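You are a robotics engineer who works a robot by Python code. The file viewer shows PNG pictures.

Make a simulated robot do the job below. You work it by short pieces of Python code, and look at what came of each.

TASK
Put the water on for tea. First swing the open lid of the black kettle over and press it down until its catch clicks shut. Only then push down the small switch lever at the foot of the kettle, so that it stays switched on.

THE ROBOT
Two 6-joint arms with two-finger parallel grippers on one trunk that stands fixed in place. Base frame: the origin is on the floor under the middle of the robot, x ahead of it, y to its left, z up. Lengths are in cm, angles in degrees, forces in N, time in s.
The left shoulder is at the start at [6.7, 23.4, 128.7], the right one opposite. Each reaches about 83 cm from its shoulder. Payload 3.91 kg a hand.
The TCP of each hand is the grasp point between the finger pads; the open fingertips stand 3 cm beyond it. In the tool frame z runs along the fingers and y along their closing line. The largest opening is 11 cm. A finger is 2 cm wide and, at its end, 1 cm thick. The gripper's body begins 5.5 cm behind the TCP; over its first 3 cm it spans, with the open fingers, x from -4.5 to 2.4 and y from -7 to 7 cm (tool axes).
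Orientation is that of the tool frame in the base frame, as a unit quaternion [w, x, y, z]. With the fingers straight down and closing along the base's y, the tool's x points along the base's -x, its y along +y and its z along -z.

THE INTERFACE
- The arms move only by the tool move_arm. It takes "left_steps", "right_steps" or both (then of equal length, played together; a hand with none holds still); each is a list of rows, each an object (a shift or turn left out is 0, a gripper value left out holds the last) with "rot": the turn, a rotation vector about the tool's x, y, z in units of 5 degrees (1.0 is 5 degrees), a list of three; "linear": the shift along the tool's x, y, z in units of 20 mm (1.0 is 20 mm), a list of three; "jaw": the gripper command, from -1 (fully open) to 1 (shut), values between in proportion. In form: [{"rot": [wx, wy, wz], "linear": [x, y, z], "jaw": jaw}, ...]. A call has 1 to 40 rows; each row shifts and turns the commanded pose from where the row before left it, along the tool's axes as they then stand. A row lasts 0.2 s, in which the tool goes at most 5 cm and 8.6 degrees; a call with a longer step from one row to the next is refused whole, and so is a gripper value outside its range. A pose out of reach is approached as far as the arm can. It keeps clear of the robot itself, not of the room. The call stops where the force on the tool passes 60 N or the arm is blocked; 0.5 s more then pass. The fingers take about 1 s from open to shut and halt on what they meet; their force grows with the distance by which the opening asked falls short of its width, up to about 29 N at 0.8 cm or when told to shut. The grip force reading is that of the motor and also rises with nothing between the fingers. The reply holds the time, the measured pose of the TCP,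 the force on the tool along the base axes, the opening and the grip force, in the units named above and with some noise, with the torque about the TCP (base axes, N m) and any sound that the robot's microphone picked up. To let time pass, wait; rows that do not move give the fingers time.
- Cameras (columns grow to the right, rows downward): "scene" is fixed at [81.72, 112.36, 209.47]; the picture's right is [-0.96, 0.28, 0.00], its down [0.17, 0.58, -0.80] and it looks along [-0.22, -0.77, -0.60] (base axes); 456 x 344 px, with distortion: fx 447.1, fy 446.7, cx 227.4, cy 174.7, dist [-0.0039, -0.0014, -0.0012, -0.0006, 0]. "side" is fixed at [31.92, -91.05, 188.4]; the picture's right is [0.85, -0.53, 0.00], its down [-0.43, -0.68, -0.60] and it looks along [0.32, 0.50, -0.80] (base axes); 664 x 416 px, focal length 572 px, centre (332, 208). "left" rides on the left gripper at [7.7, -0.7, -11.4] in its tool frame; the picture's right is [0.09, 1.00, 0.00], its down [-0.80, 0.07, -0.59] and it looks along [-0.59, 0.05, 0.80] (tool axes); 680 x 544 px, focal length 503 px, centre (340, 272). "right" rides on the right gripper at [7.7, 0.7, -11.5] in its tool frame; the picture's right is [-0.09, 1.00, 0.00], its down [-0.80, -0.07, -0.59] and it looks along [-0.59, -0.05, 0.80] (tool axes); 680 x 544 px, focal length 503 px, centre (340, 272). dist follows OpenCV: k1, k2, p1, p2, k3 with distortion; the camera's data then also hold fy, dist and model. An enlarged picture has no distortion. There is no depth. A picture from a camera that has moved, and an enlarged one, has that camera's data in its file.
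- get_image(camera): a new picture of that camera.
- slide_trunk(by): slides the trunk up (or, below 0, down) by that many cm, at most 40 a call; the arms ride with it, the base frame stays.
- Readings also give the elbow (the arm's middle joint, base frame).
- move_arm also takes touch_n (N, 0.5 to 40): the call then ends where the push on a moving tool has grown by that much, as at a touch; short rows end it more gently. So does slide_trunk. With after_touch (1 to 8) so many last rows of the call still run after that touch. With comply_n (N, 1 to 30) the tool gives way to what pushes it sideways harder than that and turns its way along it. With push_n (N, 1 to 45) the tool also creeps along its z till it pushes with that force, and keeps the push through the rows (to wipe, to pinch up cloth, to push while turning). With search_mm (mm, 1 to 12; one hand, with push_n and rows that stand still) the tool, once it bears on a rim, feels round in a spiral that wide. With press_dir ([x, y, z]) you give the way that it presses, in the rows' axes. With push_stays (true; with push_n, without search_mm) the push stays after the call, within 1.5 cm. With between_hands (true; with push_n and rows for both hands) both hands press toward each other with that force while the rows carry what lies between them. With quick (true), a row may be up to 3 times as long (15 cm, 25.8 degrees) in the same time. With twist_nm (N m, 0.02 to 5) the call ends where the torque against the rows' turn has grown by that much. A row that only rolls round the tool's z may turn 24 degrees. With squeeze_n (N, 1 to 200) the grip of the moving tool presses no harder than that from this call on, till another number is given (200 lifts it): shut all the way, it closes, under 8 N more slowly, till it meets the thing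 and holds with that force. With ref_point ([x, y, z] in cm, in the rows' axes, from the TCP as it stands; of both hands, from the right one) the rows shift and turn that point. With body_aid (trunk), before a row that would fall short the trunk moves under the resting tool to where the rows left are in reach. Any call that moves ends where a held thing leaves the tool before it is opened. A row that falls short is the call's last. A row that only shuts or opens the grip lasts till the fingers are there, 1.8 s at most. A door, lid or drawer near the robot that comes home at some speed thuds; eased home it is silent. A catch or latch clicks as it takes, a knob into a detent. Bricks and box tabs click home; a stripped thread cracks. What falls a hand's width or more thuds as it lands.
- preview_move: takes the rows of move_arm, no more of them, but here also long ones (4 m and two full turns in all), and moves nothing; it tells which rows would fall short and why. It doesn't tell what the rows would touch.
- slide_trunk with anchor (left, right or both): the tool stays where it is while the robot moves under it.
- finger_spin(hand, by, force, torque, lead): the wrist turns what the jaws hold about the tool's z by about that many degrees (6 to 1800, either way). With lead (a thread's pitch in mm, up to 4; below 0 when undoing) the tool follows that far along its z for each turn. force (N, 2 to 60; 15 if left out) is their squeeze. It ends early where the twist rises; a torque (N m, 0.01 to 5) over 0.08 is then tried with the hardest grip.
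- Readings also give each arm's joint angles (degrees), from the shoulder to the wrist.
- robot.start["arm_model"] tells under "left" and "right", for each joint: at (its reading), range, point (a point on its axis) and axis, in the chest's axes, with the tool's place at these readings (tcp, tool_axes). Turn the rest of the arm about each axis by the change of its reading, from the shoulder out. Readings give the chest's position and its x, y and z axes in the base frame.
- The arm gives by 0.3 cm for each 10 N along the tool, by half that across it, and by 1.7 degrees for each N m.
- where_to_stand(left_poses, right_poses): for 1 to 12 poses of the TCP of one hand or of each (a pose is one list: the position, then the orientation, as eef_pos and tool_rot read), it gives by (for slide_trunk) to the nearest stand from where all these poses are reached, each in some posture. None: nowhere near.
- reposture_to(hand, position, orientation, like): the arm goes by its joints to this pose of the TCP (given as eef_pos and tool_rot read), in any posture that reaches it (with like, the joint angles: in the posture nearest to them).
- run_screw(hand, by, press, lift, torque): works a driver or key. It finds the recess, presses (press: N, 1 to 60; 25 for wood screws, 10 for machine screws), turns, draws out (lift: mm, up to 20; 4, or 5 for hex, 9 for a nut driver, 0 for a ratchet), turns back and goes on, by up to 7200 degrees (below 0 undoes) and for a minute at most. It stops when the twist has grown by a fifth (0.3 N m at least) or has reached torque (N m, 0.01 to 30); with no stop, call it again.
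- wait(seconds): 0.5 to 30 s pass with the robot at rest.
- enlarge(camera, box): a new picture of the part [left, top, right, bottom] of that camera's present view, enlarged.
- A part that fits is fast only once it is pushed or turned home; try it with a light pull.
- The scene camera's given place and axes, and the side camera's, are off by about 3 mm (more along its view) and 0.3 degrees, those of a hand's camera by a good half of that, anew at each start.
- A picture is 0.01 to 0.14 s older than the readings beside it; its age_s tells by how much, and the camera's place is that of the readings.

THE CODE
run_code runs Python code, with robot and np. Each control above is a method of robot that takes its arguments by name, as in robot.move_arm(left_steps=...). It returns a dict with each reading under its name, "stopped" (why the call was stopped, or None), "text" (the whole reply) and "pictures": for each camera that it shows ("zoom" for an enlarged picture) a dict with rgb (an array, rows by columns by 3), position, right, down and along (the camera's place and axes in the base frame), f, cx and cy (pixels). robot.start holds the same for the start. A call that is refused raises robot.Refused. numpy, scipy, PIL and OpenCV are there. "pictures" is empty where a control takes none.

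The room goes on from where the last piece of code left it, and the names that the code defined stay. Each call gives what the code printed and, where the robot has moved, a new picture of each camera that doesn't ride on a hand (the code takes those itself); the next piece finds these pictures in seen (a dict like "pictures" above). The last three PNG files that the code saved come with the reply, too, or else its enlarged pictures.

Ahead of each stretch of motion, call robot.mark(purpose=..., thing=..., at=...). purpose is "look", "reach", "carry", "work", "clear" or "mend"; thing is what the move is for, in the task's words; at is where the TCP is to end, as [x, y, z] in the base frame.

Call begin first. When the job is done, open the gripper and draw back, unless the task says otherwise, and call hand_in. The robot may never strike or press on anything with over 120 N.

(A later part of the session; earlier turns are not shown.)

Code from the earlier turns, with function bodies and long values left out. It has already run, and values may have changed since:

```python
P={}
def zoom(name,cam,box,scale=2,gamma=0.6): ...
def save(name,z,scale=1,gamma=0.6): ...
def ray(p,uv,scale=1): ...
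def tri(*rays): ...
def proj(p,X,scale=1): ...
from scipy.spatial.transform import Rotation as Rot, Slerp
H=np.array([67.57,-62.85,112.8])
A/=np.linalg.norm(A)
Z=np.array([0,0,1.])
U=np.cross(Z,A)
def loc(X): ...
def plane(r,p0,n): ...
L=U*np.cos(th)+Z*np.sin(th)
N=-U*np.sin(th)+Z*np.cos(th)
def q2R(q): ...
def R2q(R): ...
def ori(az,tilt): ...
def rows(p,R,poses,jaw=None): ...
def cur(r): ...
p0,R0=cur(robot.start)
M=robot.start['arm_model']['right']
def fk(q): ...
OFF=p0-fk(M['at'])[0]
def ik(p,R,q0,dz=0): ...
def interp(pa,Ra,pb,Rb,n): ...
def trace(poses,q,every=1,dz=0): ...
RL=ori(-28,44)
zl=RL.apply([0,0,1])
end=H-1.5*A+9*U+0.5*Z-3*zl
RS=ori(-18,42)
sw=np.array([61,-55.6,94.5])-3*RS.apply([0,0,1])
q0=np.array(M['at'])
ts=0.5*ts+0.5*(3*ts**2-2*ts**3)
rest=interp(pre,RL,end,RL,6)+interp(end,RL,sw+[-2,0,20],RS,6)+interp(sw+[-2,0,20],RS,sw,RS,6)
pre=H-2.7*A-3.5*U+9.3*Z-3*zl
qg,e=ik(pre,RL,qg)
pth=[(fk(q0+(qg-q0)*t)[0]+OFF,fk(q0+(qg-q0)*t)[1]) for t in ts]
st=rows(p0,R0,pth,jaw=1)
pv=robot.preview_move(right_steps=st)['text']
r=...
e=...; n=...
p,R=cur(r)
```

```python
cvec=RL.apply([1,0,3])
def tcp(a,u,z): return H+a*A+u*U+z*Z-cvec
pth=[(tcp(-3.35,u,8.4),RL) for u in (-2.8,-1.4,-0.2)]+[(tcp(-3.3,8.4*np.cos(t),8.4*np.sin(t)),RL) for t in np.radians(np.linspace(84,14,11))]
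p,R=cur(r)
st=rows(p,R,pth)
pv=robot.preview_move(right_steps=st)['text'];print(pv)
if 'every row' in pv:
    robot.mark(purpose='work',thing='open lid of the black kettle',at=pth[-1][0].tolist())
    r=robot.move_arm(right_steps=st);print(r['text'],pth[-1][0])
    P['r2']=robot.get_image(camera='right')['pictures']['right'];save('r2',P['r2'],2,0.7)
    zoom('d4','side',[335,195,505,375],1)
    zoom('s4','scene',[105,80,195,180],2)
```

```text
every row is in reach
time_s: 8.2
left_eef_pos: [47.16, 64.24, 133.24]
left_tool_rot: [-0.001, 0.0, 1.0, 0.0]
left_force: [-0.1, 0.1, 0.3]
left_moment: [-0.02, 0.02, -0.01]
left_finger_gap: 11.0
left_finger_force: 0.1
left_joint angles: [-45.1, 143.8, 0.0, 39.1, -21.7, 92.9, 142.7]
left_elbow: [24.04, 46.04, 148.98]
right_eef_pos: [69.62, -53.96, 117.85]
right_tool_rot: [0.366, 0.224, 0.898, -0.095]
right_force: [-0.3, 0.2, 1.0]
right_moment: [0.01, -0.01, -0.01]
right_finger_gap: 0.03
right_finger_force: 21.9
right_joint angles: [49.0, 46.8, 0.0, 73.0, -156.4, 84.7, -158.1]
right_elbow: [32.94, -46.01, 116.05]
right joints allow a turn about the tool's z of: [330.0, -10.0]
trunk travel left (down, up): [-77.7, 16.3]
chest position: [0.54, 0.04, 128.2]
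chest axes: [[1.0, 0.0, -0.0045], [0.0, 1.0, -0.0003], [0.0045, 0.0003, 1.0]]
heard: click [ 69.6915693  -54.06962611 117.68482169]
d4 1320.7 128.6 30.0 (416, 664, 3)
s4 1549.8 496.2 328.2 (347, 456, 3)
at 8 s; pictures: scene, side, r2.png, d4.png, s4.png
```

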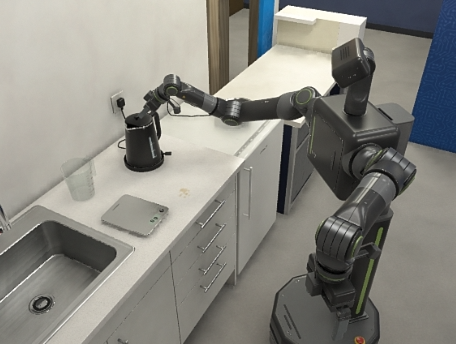

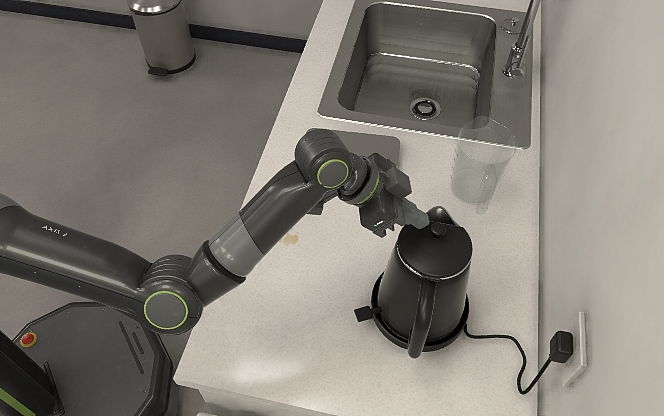

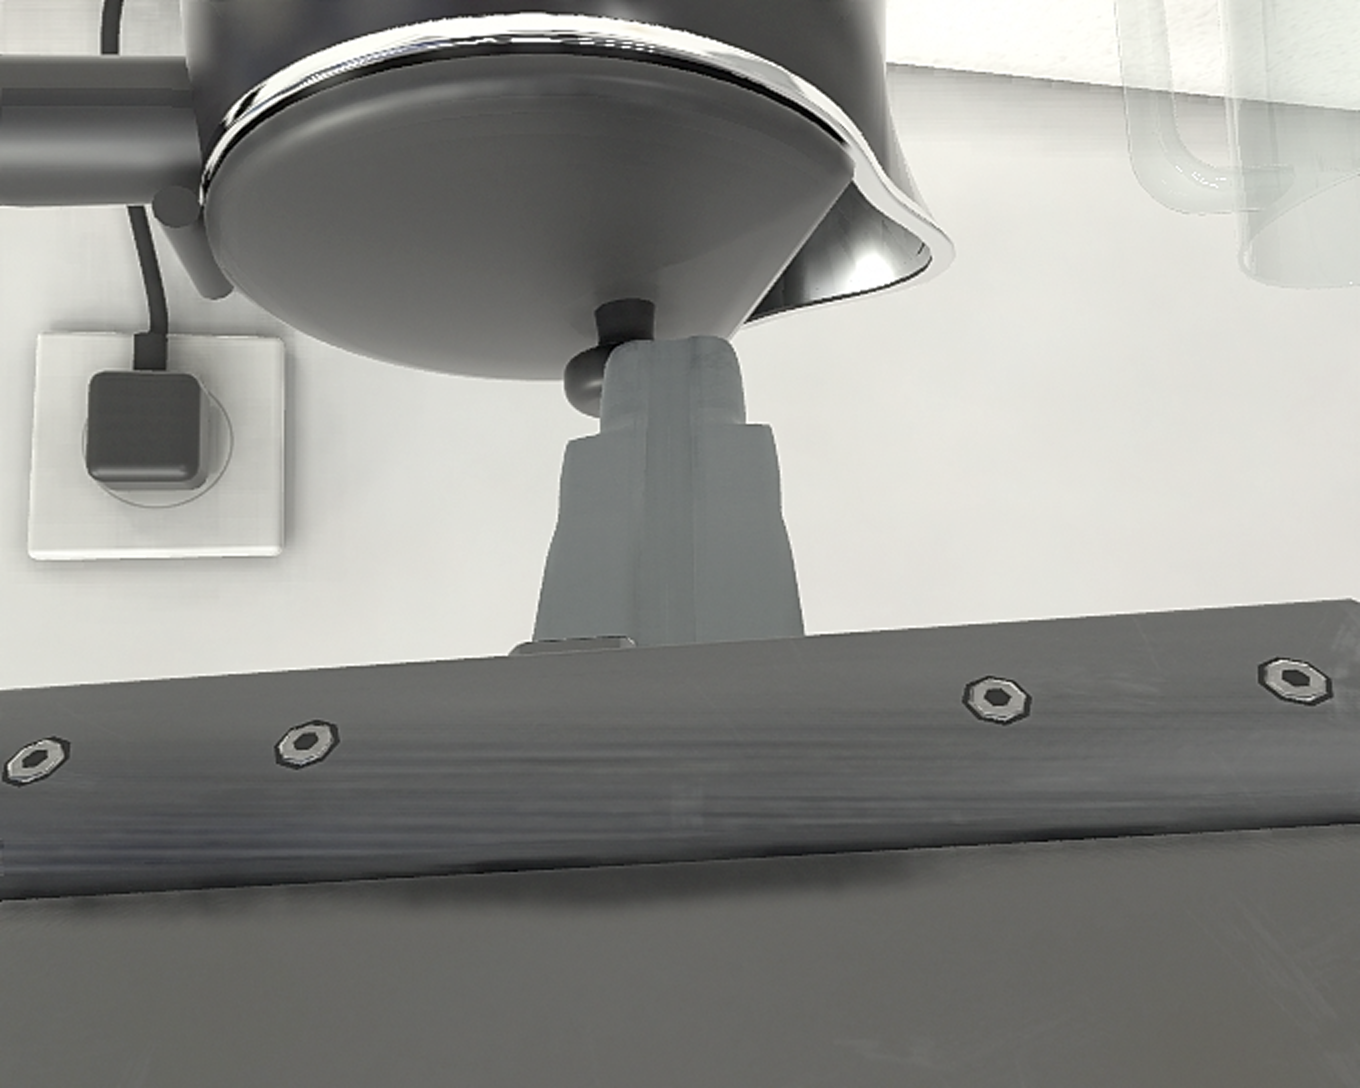

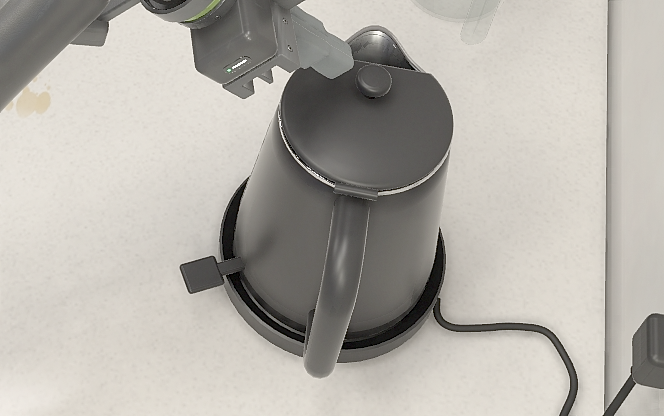

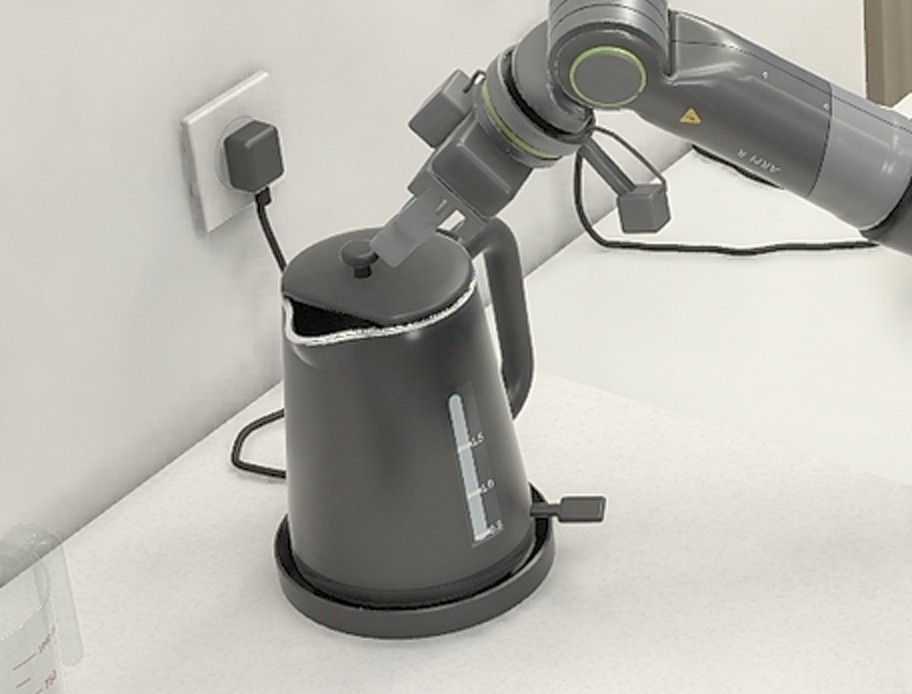

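```python
p,R=cur(r)
pth=[(p-Z*d,R) for d in (0.5,1.0,1.4,1.7,1.9,2.1,2.3,2.5,2.7,2.9)]
robot.mark(purpose='work',thing='lid of the black kettle',at=(p-2.3*Z).tolist())
r=robot.move_arm(right_steps=rows(p,R,pth),touch_n=10);print(r['text'])
p,R=cur(r);print(loc(p+R.apply([1,0,3])))
P['r3']=robot.get_image(camera='right')['pictures']['right'];save('r3',P['r3'],2,0.7)
zoom('d5','side',[335,195,505,375],1)
zoom('s5','scene',[105,80,195,180],2)
```

```text
time_s: 10.8
left_eef_pos: [47.14, 64.25, 133.24]
left_tool_rot: [-0.001, 0.0, 1.0, 0.0]
left_force: [0.3, 0.5, 0.8]
left_moment: [-0.02, 0.02, 0.0]
left_finger_gap: 11.0
left_finger_force: 0.2
left_joint angles: [-45.2, 143.8, 0.0, 39.0, -21.6, 93.0, 142.7]
left_elbow: [24.13, 46.11, 149.37]
right_eef_pos: [69.48, -54.03, 115.91]
right_tool_rot: [0.369, 0.224, 0.897, -0.093]
right_force: [0.2, -0.2, 1.9]
right_moment: [-0.03, -0.06, -0.03]
right_finger_gap: 0.03
right_finger_force: 21.9
right_joint angles: [46.6, 46.2, 0.0, 73.3, -156.5, 82.2, -157.5]
right_elbow: [32.31, -46.2, 114.96]
right joints allow a turn about the tool's z of: [330.0, -10.0]
trunk travel left (down, up): [-77.7, 16.3]
chest position: [0.5, 0.06, 128.19]
chest axes: [[1.0, 0.0, -0.0041], [0.0, 1.0, -0.0005], [0.0041, 0.0005, 1.0]]
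stopped in row 10 (right hand): the force on the tool changed by as much as was asked; the commanded pose now lies on the row's line, as far along as the tool got
[-3.44  8.04  0.28]
d5 1320.7 128.6 30.0 (416, 664, 3)
s5 1549.8 496.2 328.2 (347, 456, 3)
at 11 s; pictures: scene, side, r3.png, d5.png, s5.png
```

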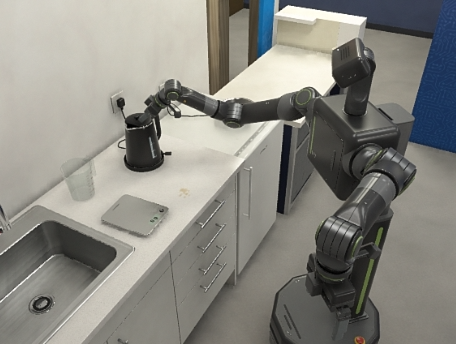

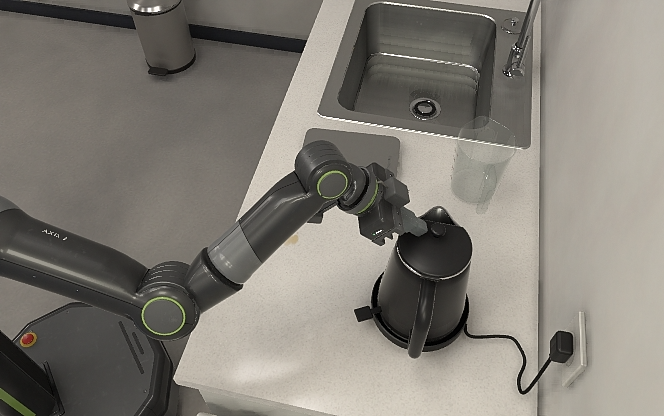

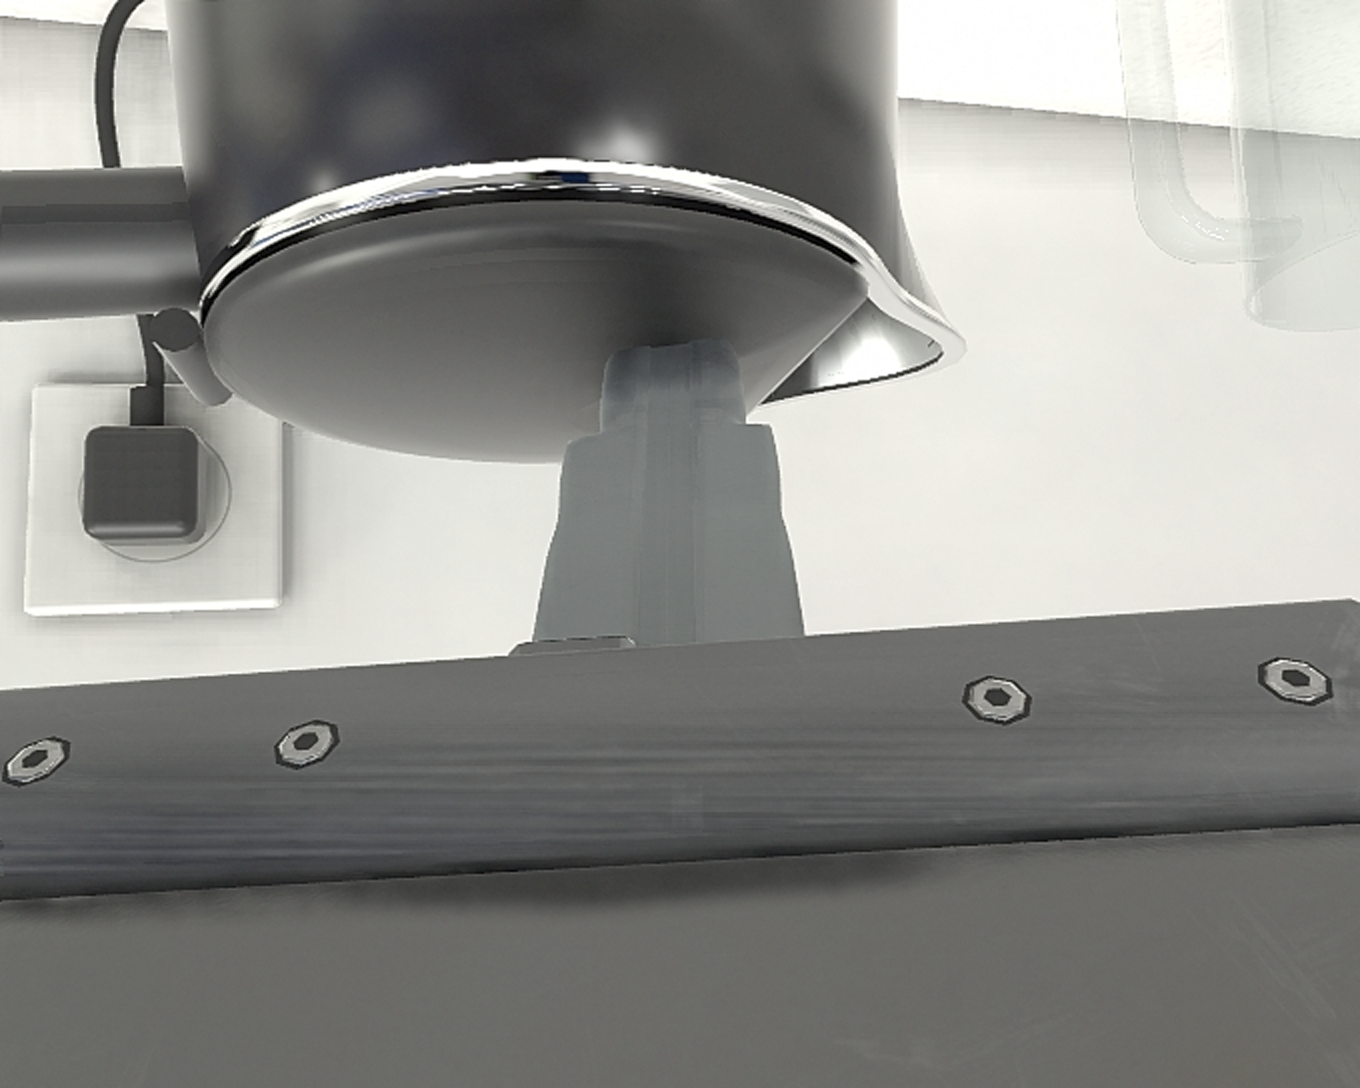

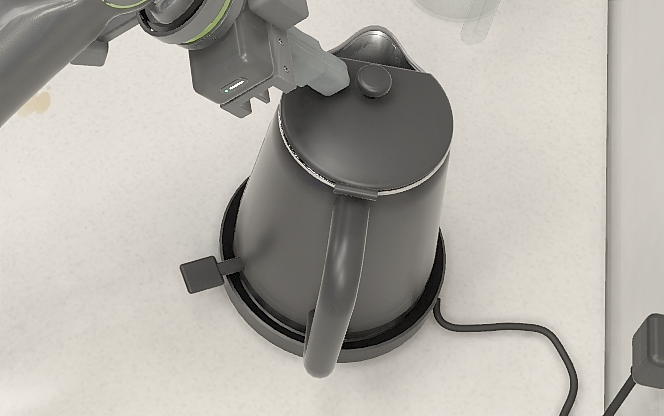

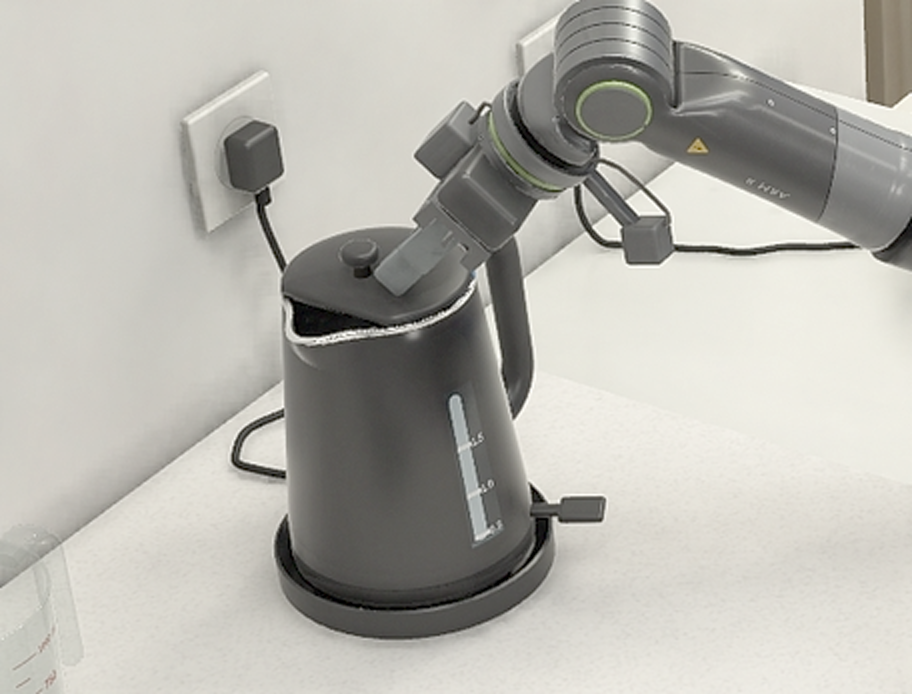

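```python
for n,rs in [('near',[('s4',(388,321),2),('r2',(855,160),2),('r3',(868,281),2)]),('far',[('s4',(283,291),2),('d4',(432,74),1)]),('hinge near',[('r2',(176,206),2),('r3',(176,329),2),('d1',(528,638),2)])]:
    x,e=tri(*[ray(P[k],uv,s) for k,uv,s in rs]);print(n,x,e,loc(x))
zoom('s6','scene',[118,102,168,140],2)
RS=ori(-17,42);cs=RS.apply([1,0,3])
SW=np.array([60.95,-55.55,95.4])
p,R=cur(r);c0=p+R.apply([1,0,3])
from scipy.interpolate import CubicSpline
W=np.array([c0,c0+[-2.0,0.6,1.7],[65.0,-54.0,114.3],[61.3,-54.8,109.5],[60.7,-55.4,103],SW+[0,0,2.0]])
s=np.r_[0,np.cumsum(np.linalg.norm(np.diff(W,axis=0),axis=1))];sp=CubicSpline(s/s[-1],W,bc_type='natural')
sl=Slerp([0,1],Rot.concatenate([R,RS]))
tt=np.linspace(0,1,15)[1:];tt=0.5*tt+0.5*(3*tt**2-2*tt**3)
pth=[(sp(t)-sl(t).apply([1,0,3]),sl(t)) for t in tt]
KC=H+6.3*U-0.2*A
def clear(X):
    rr=np.linalg.norm((X-KC)[:2]);rk=np.interp(X[2],[93,113],[8,6.2])
    return np.hypot(max(rr-rk,0),max(X[2]-113.1,0))
pts=[(x,y,3) for x in(-1,1) for y in (-1,1)]+[(x,y,z) for x in(-4.5,2.4) for y in (-7,-3,0,3,7) for z in (-5.5,-8.5)]+[(-8,0,-7)]
for pp,RR in pth: print((pp+RR.apply([1,0,3])).round(1),round(min(clear(pp+RR.apply(t)) for t in pts),1))
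st=rows(p,R,pth)
print(robot.preview_move(right_steps=st)['text'])
```

```text
near [ 72.01 -52.14 112.69] [0.6, 0.23, 0.38] [-4.3  10.77 -0.11]
far [ 77.74 -58.23 112.86] [0.13, 0.13] [ 4.06 10.41  0.06]
hinge near [ 66.78 -61.52 112.22] [0.15, 0.04, 0.18] [-1.49  0.4  -0.58]
s6 4079.8 997.5 663.2 (347, 456, 3)
[ 70.  -54.4 113.9] 0.8
[ 68.9 -54.1 114.7] 1.6
[ 67.4 -54.  115. ] 1.9
[ 65.4 -54.  114.5] 2.0
[ 63.7 -54.2 113.4] 2.2
[ 62.3 -54.4 111.7] 2.6
[ 61.4 -54.8 109.7] 3.2
[ 60.9 -55.  107.6] 3.3
[ 60.7 -55.2 105.4] 3.2
[ 60.7 -55.4 103.4] 3.0
[ 60.8 -55.5 101.5] 2.8
[ 60.8 -55.5  99.8] 2.6
[ 60.9 -55.5  98.5] 2.4
[ 61.  -55.6  97.4] 2.2
every row is in reach
at 11 s; pictures: scene, side, s6.png
```

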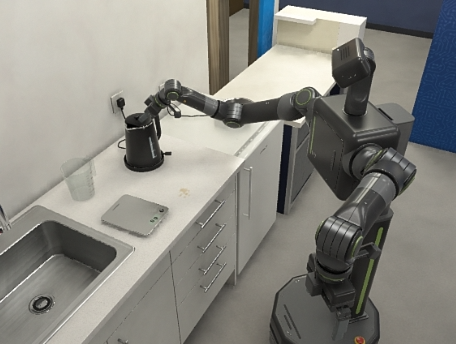

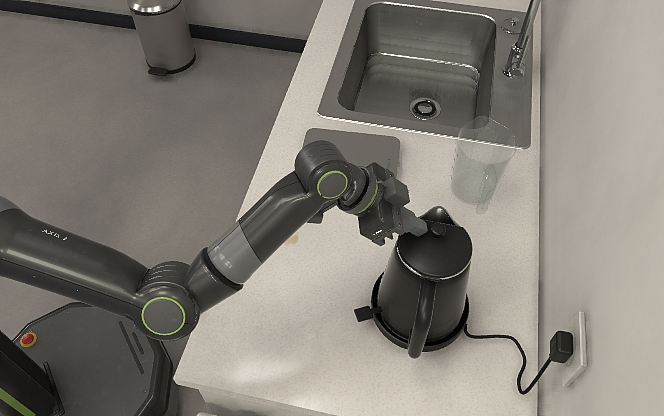

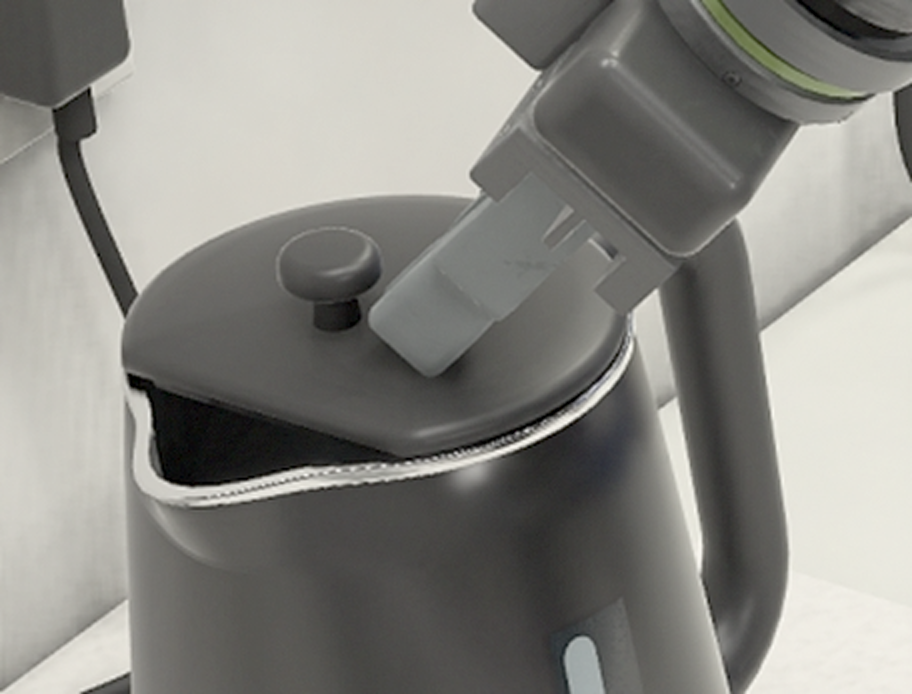

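```python
robot.mark(purpose='reach',thing='switch lever at the foot of the kettle',at=pth[-1][0].tolist())
r=robot.move_arm(right_steps=st);print(r['text'])
p,R=cur(r);print(p+R.apply([1,0,3]))
P['r4']=robot.get_image(camera='right')['pictures']['right'];save('r4',P['r4'],2,0.7)
zoom('d7','side',[335,195,505,375],1)
zoom('s7','scene',[105,80,195,180],2)
for X in [(60.1,-54.14,95.34),(59.52,-56.38,95.44),(62.7,-54.85,95.4),(62.13,-57.04,95.4)]: print(proj(P['r4'],X,2))
```

```text
time_s: 14.6
left_eef_pos: [47.12, 64.2, 133.26]
left_tool_rot: [-0.001, 0.0, 1.0, 0.0]
left_force: [-0.2, 0.7, 0.3]
left_moment: [0.0, -0.01, -0.02]
left_finger_gap: 11.0
left_finger_force: 0.2
left_joint angles: [-45.4, 143.9, 0.0, 38.9, -21.5, 93.0, 142.6]
left_elbow: [24.04, 45.95, 148.96]
right_eef_pos: [59.65, -55.28, 100.11]
right_tool_rot: [0.351, 0.138, 0.925, -0.055]
right_force: [1.0, 0.2, -0.8]
right_moment: [0.0, -0.02, 0.0]
right_finger_gap: 0.03
right_finger_force: 21.9
right_joint angles: [17.6, 51.9, 0.0, 86.0, -141.7, 64.8, -160.6]
right_elbow: [18.78, -50.58, 108.71]
right joints allow a turn about the tool's z of: [330.0, -10.0]
trunk travel left (down, up): [-77.7, 16.3]
chest position: [0.38, -0.0, 128.1]
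chest axes: [[1.0, 0.0, -0.0037], [0.0, 1.0, -0.0001], [0.0037, 0.0001, 1.0]]
[ 60.83504439 -55.65884893  97.202743  ]
d7 1320.7 128.6 30.0 (416, 664, 3)
s7 1549.8 496.2 328.2 (347, 456, 3)
[749.14331723 179.22384526]
[594.05291488 202.40837888]
[753.80807633 268.9898822 ]
[624.37586534 282.05412366]
at 15 s; pictures: scene, side, r4.png, d7.png, s7.png
```

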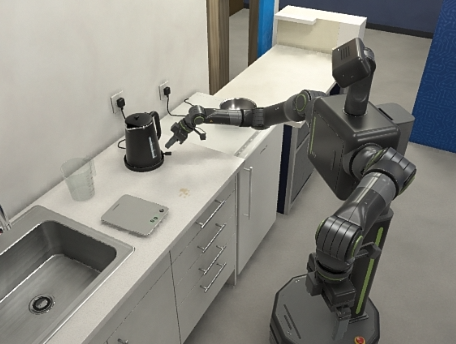

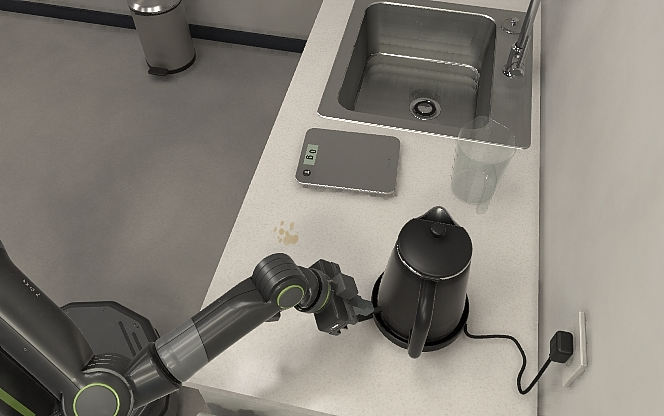

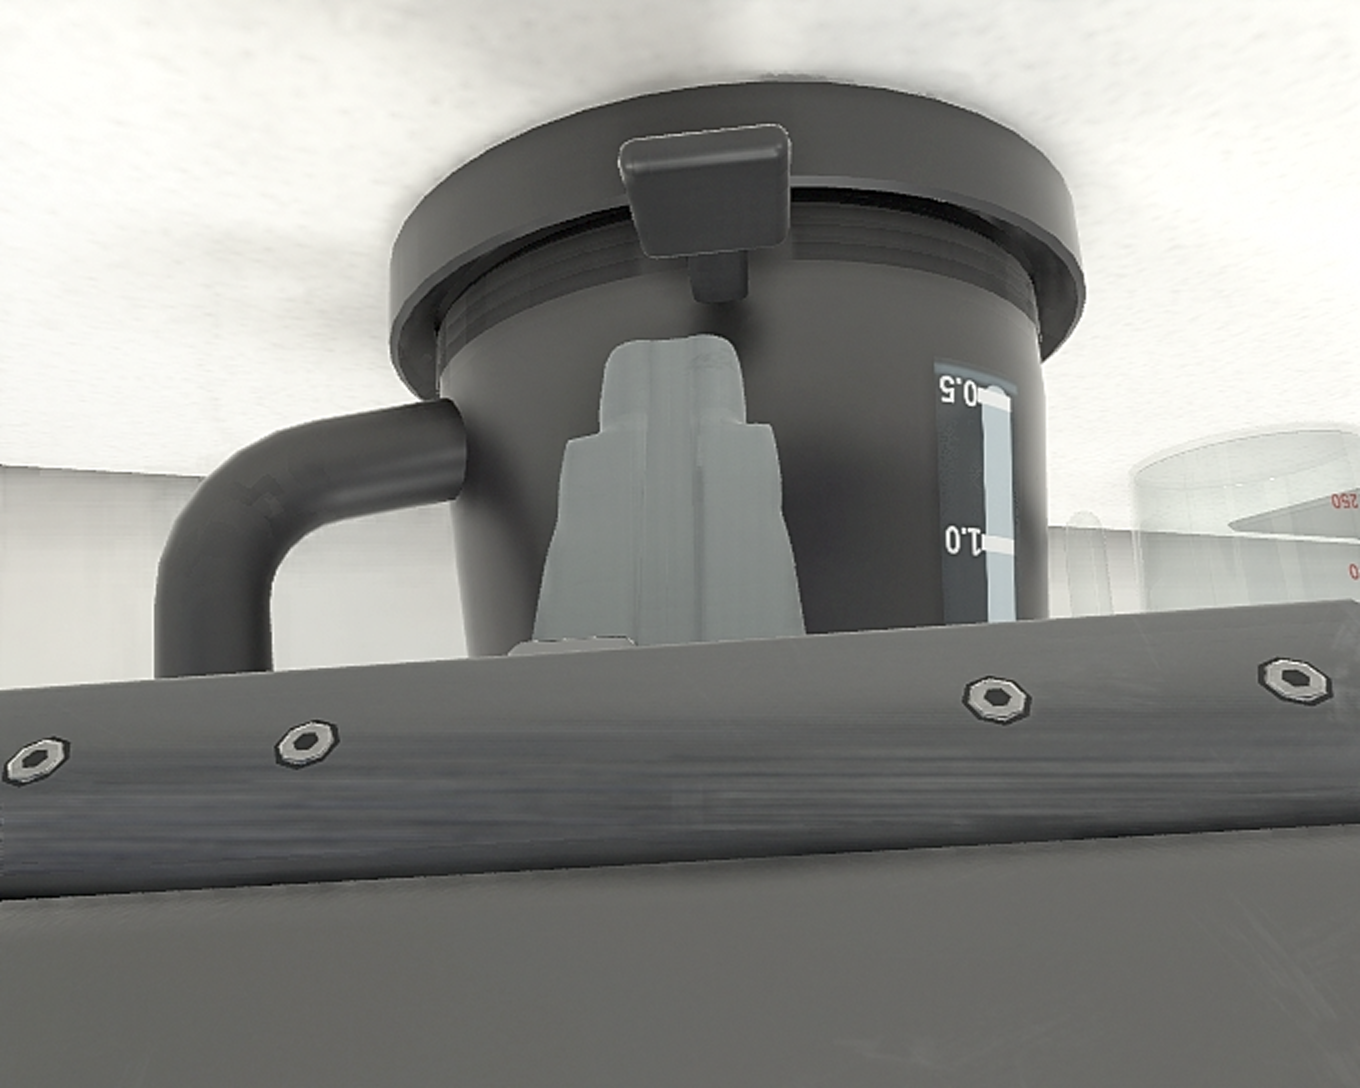

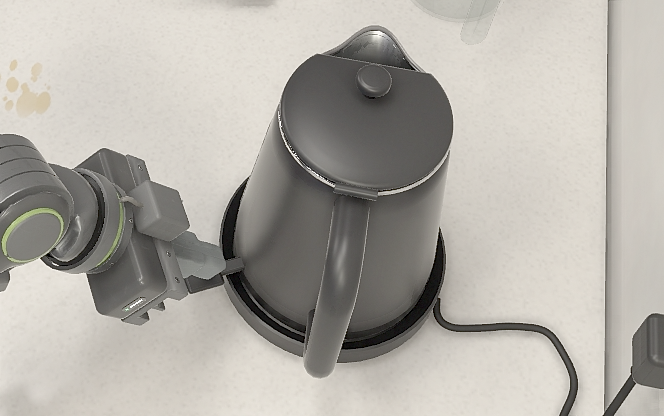

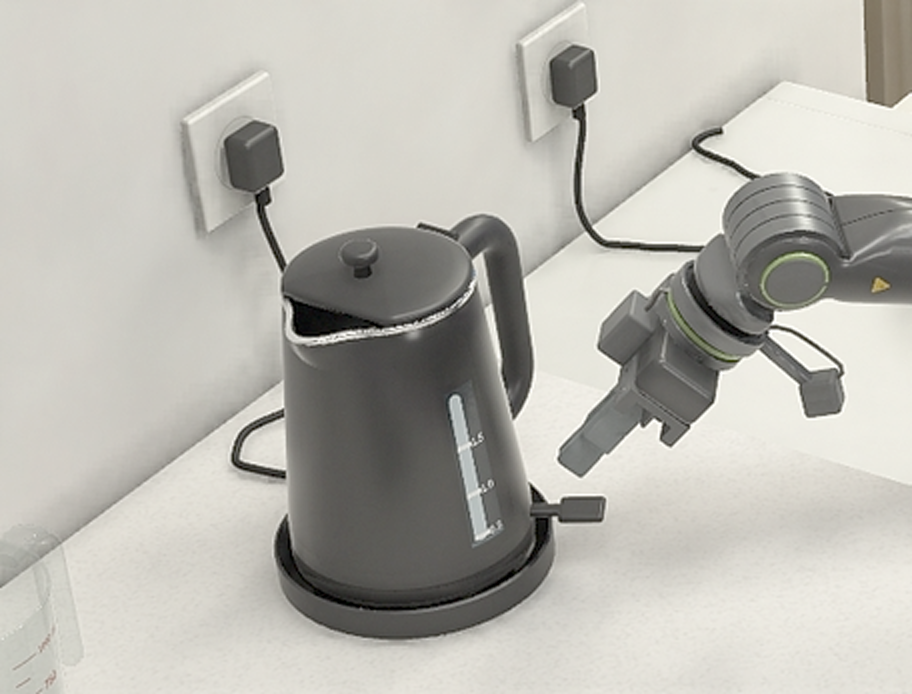

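```python
cs_=[]
for d,h in [((243,312),(783,146)),((288,427),(626,168)),((388,270),(784,242)),((434,384),(645,254))]:
    x,e=tri(ray(P['d2'],d,2),ray(P['r4'],h,2));print(x,e);cs_.append(x)
PC=np.mean(cs_,0);print(PC)
c=p+R.apply([1,0,3]);dxy=(PC-c)*[1,1,0];print(dxy)
assert np.linalg.norm(dxy)<0.9
h=c[2]-PC[2]
pth=[(p+dxy*t-Z*(h-0.3)*t,R) for t in (0.25,0.5,0.75,1)]+[(p+dxy-Z*(h+d),R) for d in np.arange(0,2.61,0.2)]
robot.mark(purpose='work',thing='switch lever at the foot of the kettle',at=(p+dxy-Z*(h+1.5)).tolist())
r=robot.move_arm(right_steps=rows(p,R,pth),touch_n=7);print(r['text'])
p,R=cur(r);print(p+R.apply([1,0,3]))
P['r5']=robot.get_image(camera='right')['pictures']['right'];save('r5',P['r5'],2,0.7)
zoom('d8','side',[335,195,505,375],1)
zoom('s8','scene',[105,80,195,180],2)
```

```text
[ 60.27 -53.75  94.73] [0.14, 0.14]
[ 59.71 -56.02  94.8 ] [0.11, 0.11]
[ 62.82 -54.45  94.85] [0.16, 0.16]
[ 62.23 -56.74  94.85] [0.08, 0.08]
[ 61.2575 -55.24    94.8075]
[ 0.42245561  0.41884893 -0.        ]
time_s: 17.7
left_eef_pos: [47.12, 64.23, 133.23]
left_tool_rot: [-0.001, 0.0, 1.0, 0.0]
left_force: [0.0, 0.0, 0.1]
left_moment: [0.02, -0.03, -0.02]
left_finger_gap: 11.0
left_finger_force: 0.0
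left_joint angles: [-45.6, 144.0, 0.0, 38.7, -21.4, 93.0, 142.6]
left_elbow: [24.04, 45.95, 148.96]
right_eef_pos: [60.15, -54.91, 97.03]
right_tool_rot: [0.355, 0.137, 0.923, -0.055]
right_force: [-0.3, 1.2, 0.9]
right_moment: [0.04, -0.02, 0.03]
right_finger_gap: 0.03
right_finger_force: 21.5
right_joint angles: [17.2, 48.1, 0.0, 82.9, -144.7, 61.3, -162.4]
right_elbow: [19.05, -49.2, 106.74]
right joints allow a turn about the tool's z of: [330.0, -10.0]
trunk travel left (down, up): [-77.7, 16.3]
chest position: [0.34, 0.04, 128.09]
chest axes: [[1.0, 0.0, -0.0034], [0.0, 1.0, -0.0004], [0.0034, 0.0004, 1.0]]
heard: click
stopped in row 13 (right hand): the force on the tool changed by as much as was asked; the commanded pose now lies on the row's line, as far along as the tool got
[ 61.36092515 -55.29264443  94.13392619]
d8 1320.7 128.6 30.0 (416, 664, 3)
s8 1549.8 496.2 328.2 (347, 456, 3)
at 18 s; pictures: scene, side, r5.png, d8.png, s8.png
```

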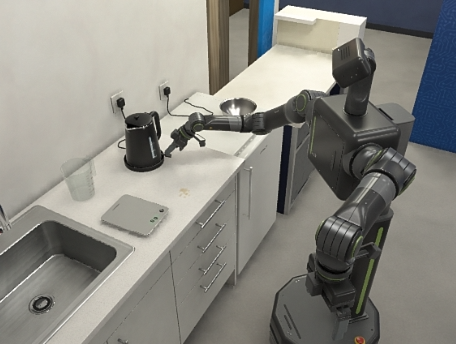

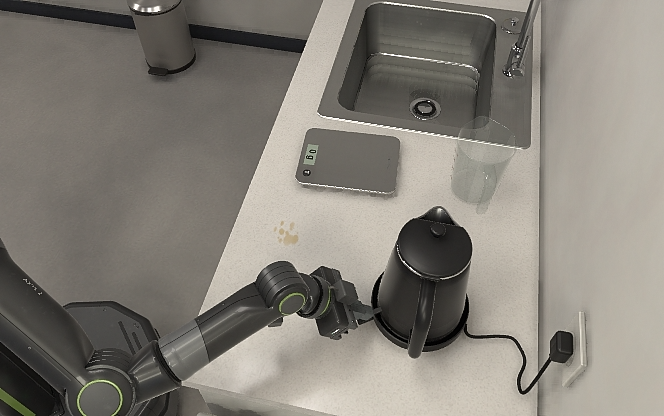

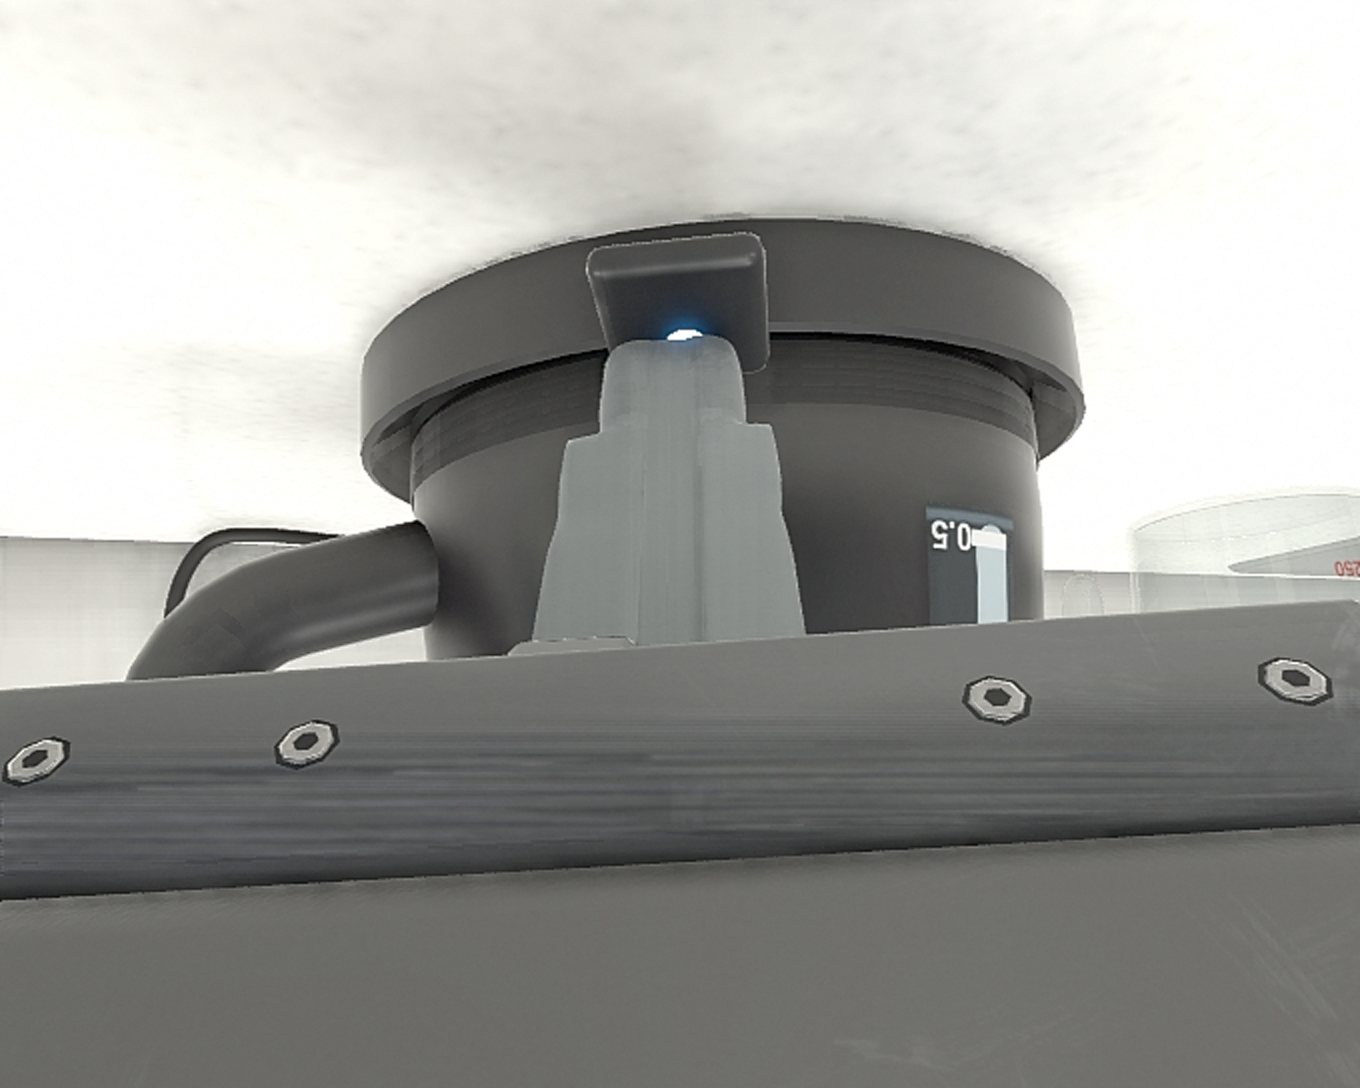

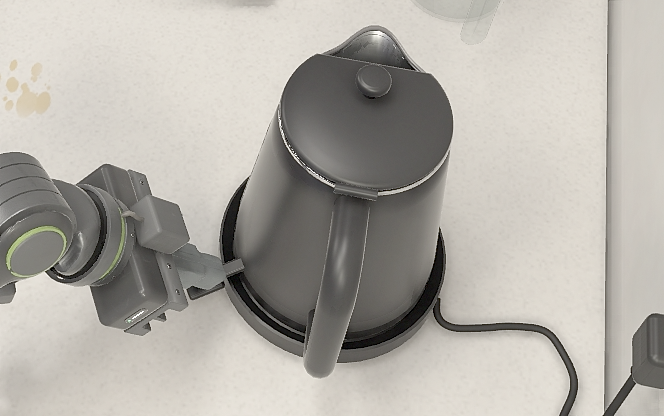

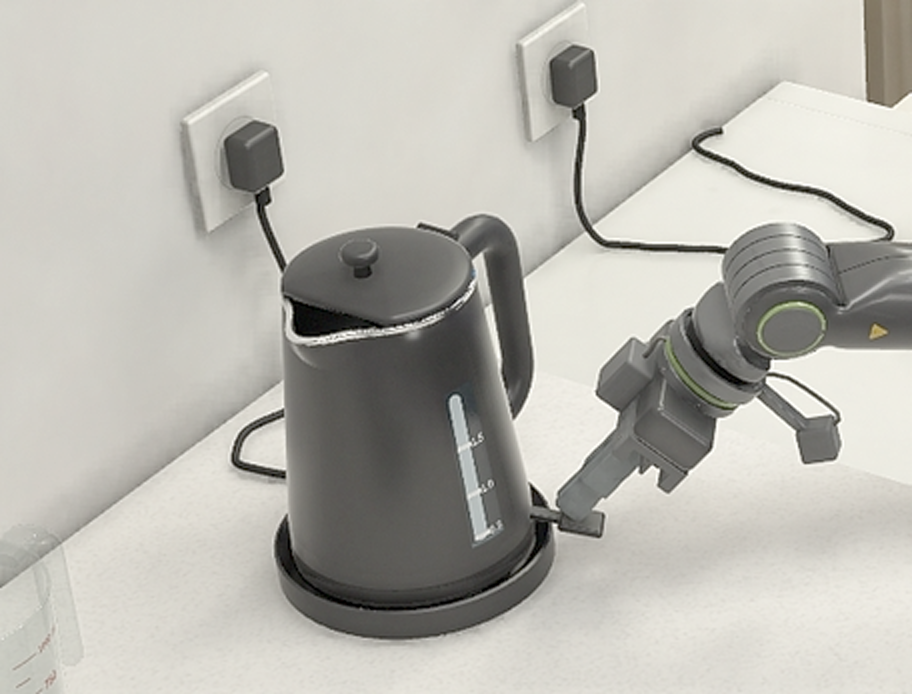

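```python
D=np.array([-10,3,15.])
pth=[(p+np.array([-0.3,0.1,1.0]),R)]+[(p+D*t,R) for t in (0.17,0.32,0.48,0.64,0.79,0.92,1)]
st=rows(p,R,pth)
for s_ in st[3:]: s_['jaw']=-1
pv=robot.preview_move(right_steps=st)['text'];print(pv)
if 'every row' in pv:
    robot.mark(purpose='clear',thing='switch lever at the foot of the kettle',at=pth[-1][0].tolist())
    r=robot.move_arm(right_steps=st);print(r['text'])
    w=robot.wait(seconds=1.5);print([l for l in w['text'].split('\n') if 'heard' in l or 'time' in l])
    P['r6']=robot.get_image(camera='right')['pictures']['right'];save('r6',P['r6'],1,0.7)
    zoom('d9','side',[335,195,505,375],1)
    zoom('s9','scene',[105,80,195,180],2)
```

```text
every row is in reach
time_s: 20.4
left_eef_pos: [46.92, 64.04, 133.31]
left_tool_rot: [-0.001, 0.0, 1.0, 0.0]
left_force: [0.9, -0.3, -0.3]
left_moment: [-0.01, 0.0, 0.01]
left_finger_gap: 11.0
left_finger_force: 0.0
left_joint angles: [-45.6, 144.0, 0.0, 38.7, -21.3, 93.0, 142.6]
left_elbow: [24.04, 45.95, 148.96]
right_eef_pos: [50.3, -51.97, 112.1]
right_tool_rot: [0.349, 0.136, 0.926, -0.051]
right_force: [0.2, -0.7, -0.5]
right_moment: [0.0, -0.02, 0.0]
right_finger_gap: 10.95
right_finger_force: 0.0
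right_joint angles: [2.3, 83.5, 0.0, 113.4, -123.8, 63.8, -133.5]
right_elbow: [10.65, -58.33, 124.07]
right joints allow a turn about the tool's z of: [300.0, -30.0]
trunk travel left (down, up): [-77.7, 16.3]
chest position: [0.41, 0.01, 128.08]
chest axes: [[1.0, 0.0, -0.0032], [0.0, 1.0, 0.0001], [0.0032, -0.0001, 1.0]]
['time_s: 21.9']
d9 1320.7 128.6 30.0 (416, 664, 3)
s9 1549.8 496.2 328.2 (347, 456, 3)
at 22 s; pictures: scene, side, r6.png, d9.png, s9.png
```

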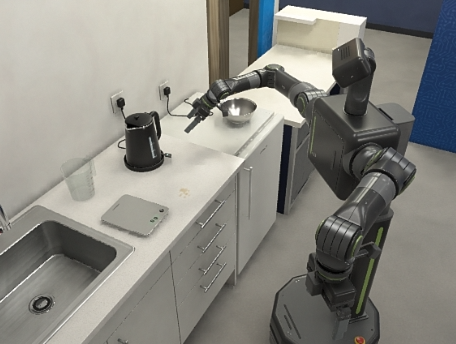

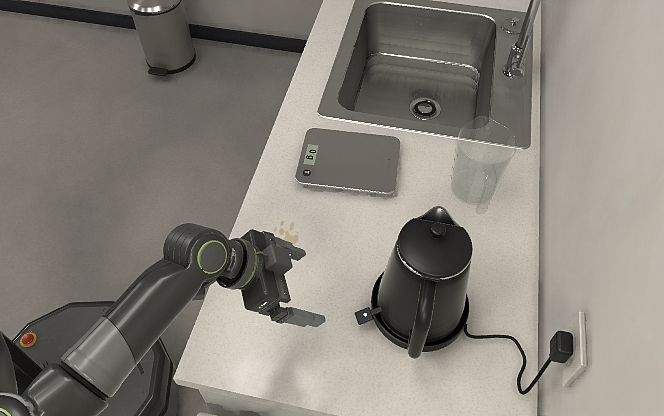

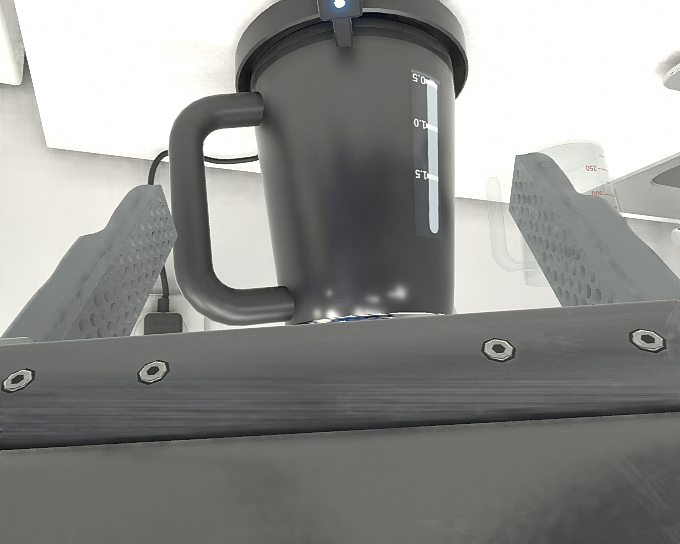

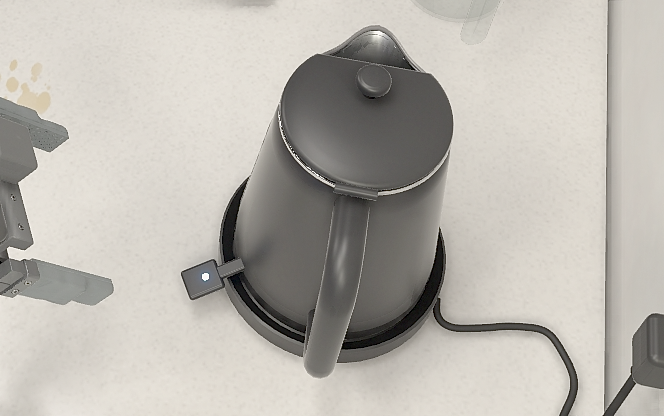

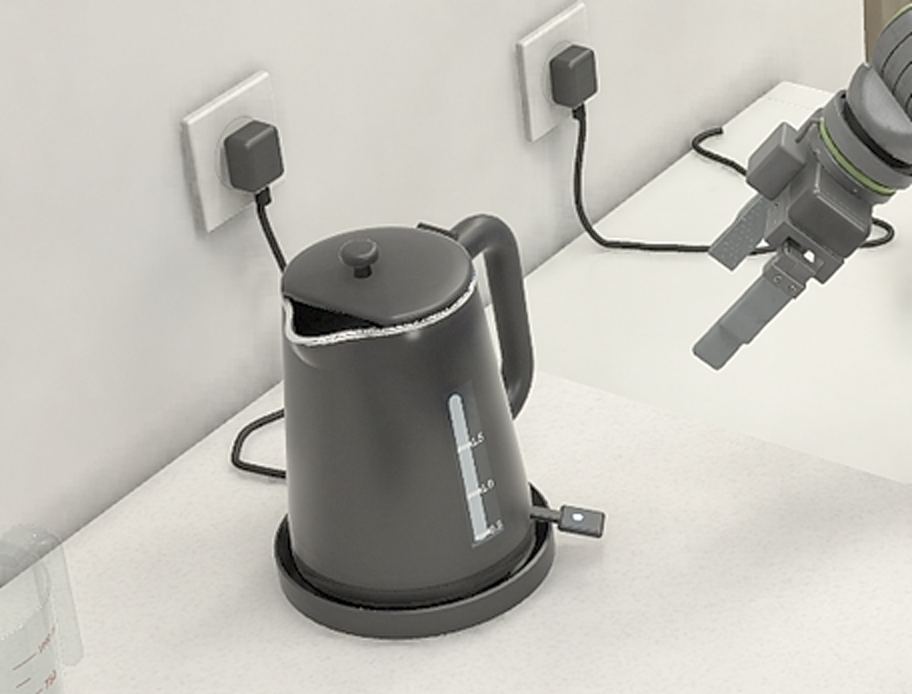

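Request:
hand_in()

```text
Handed in.
```

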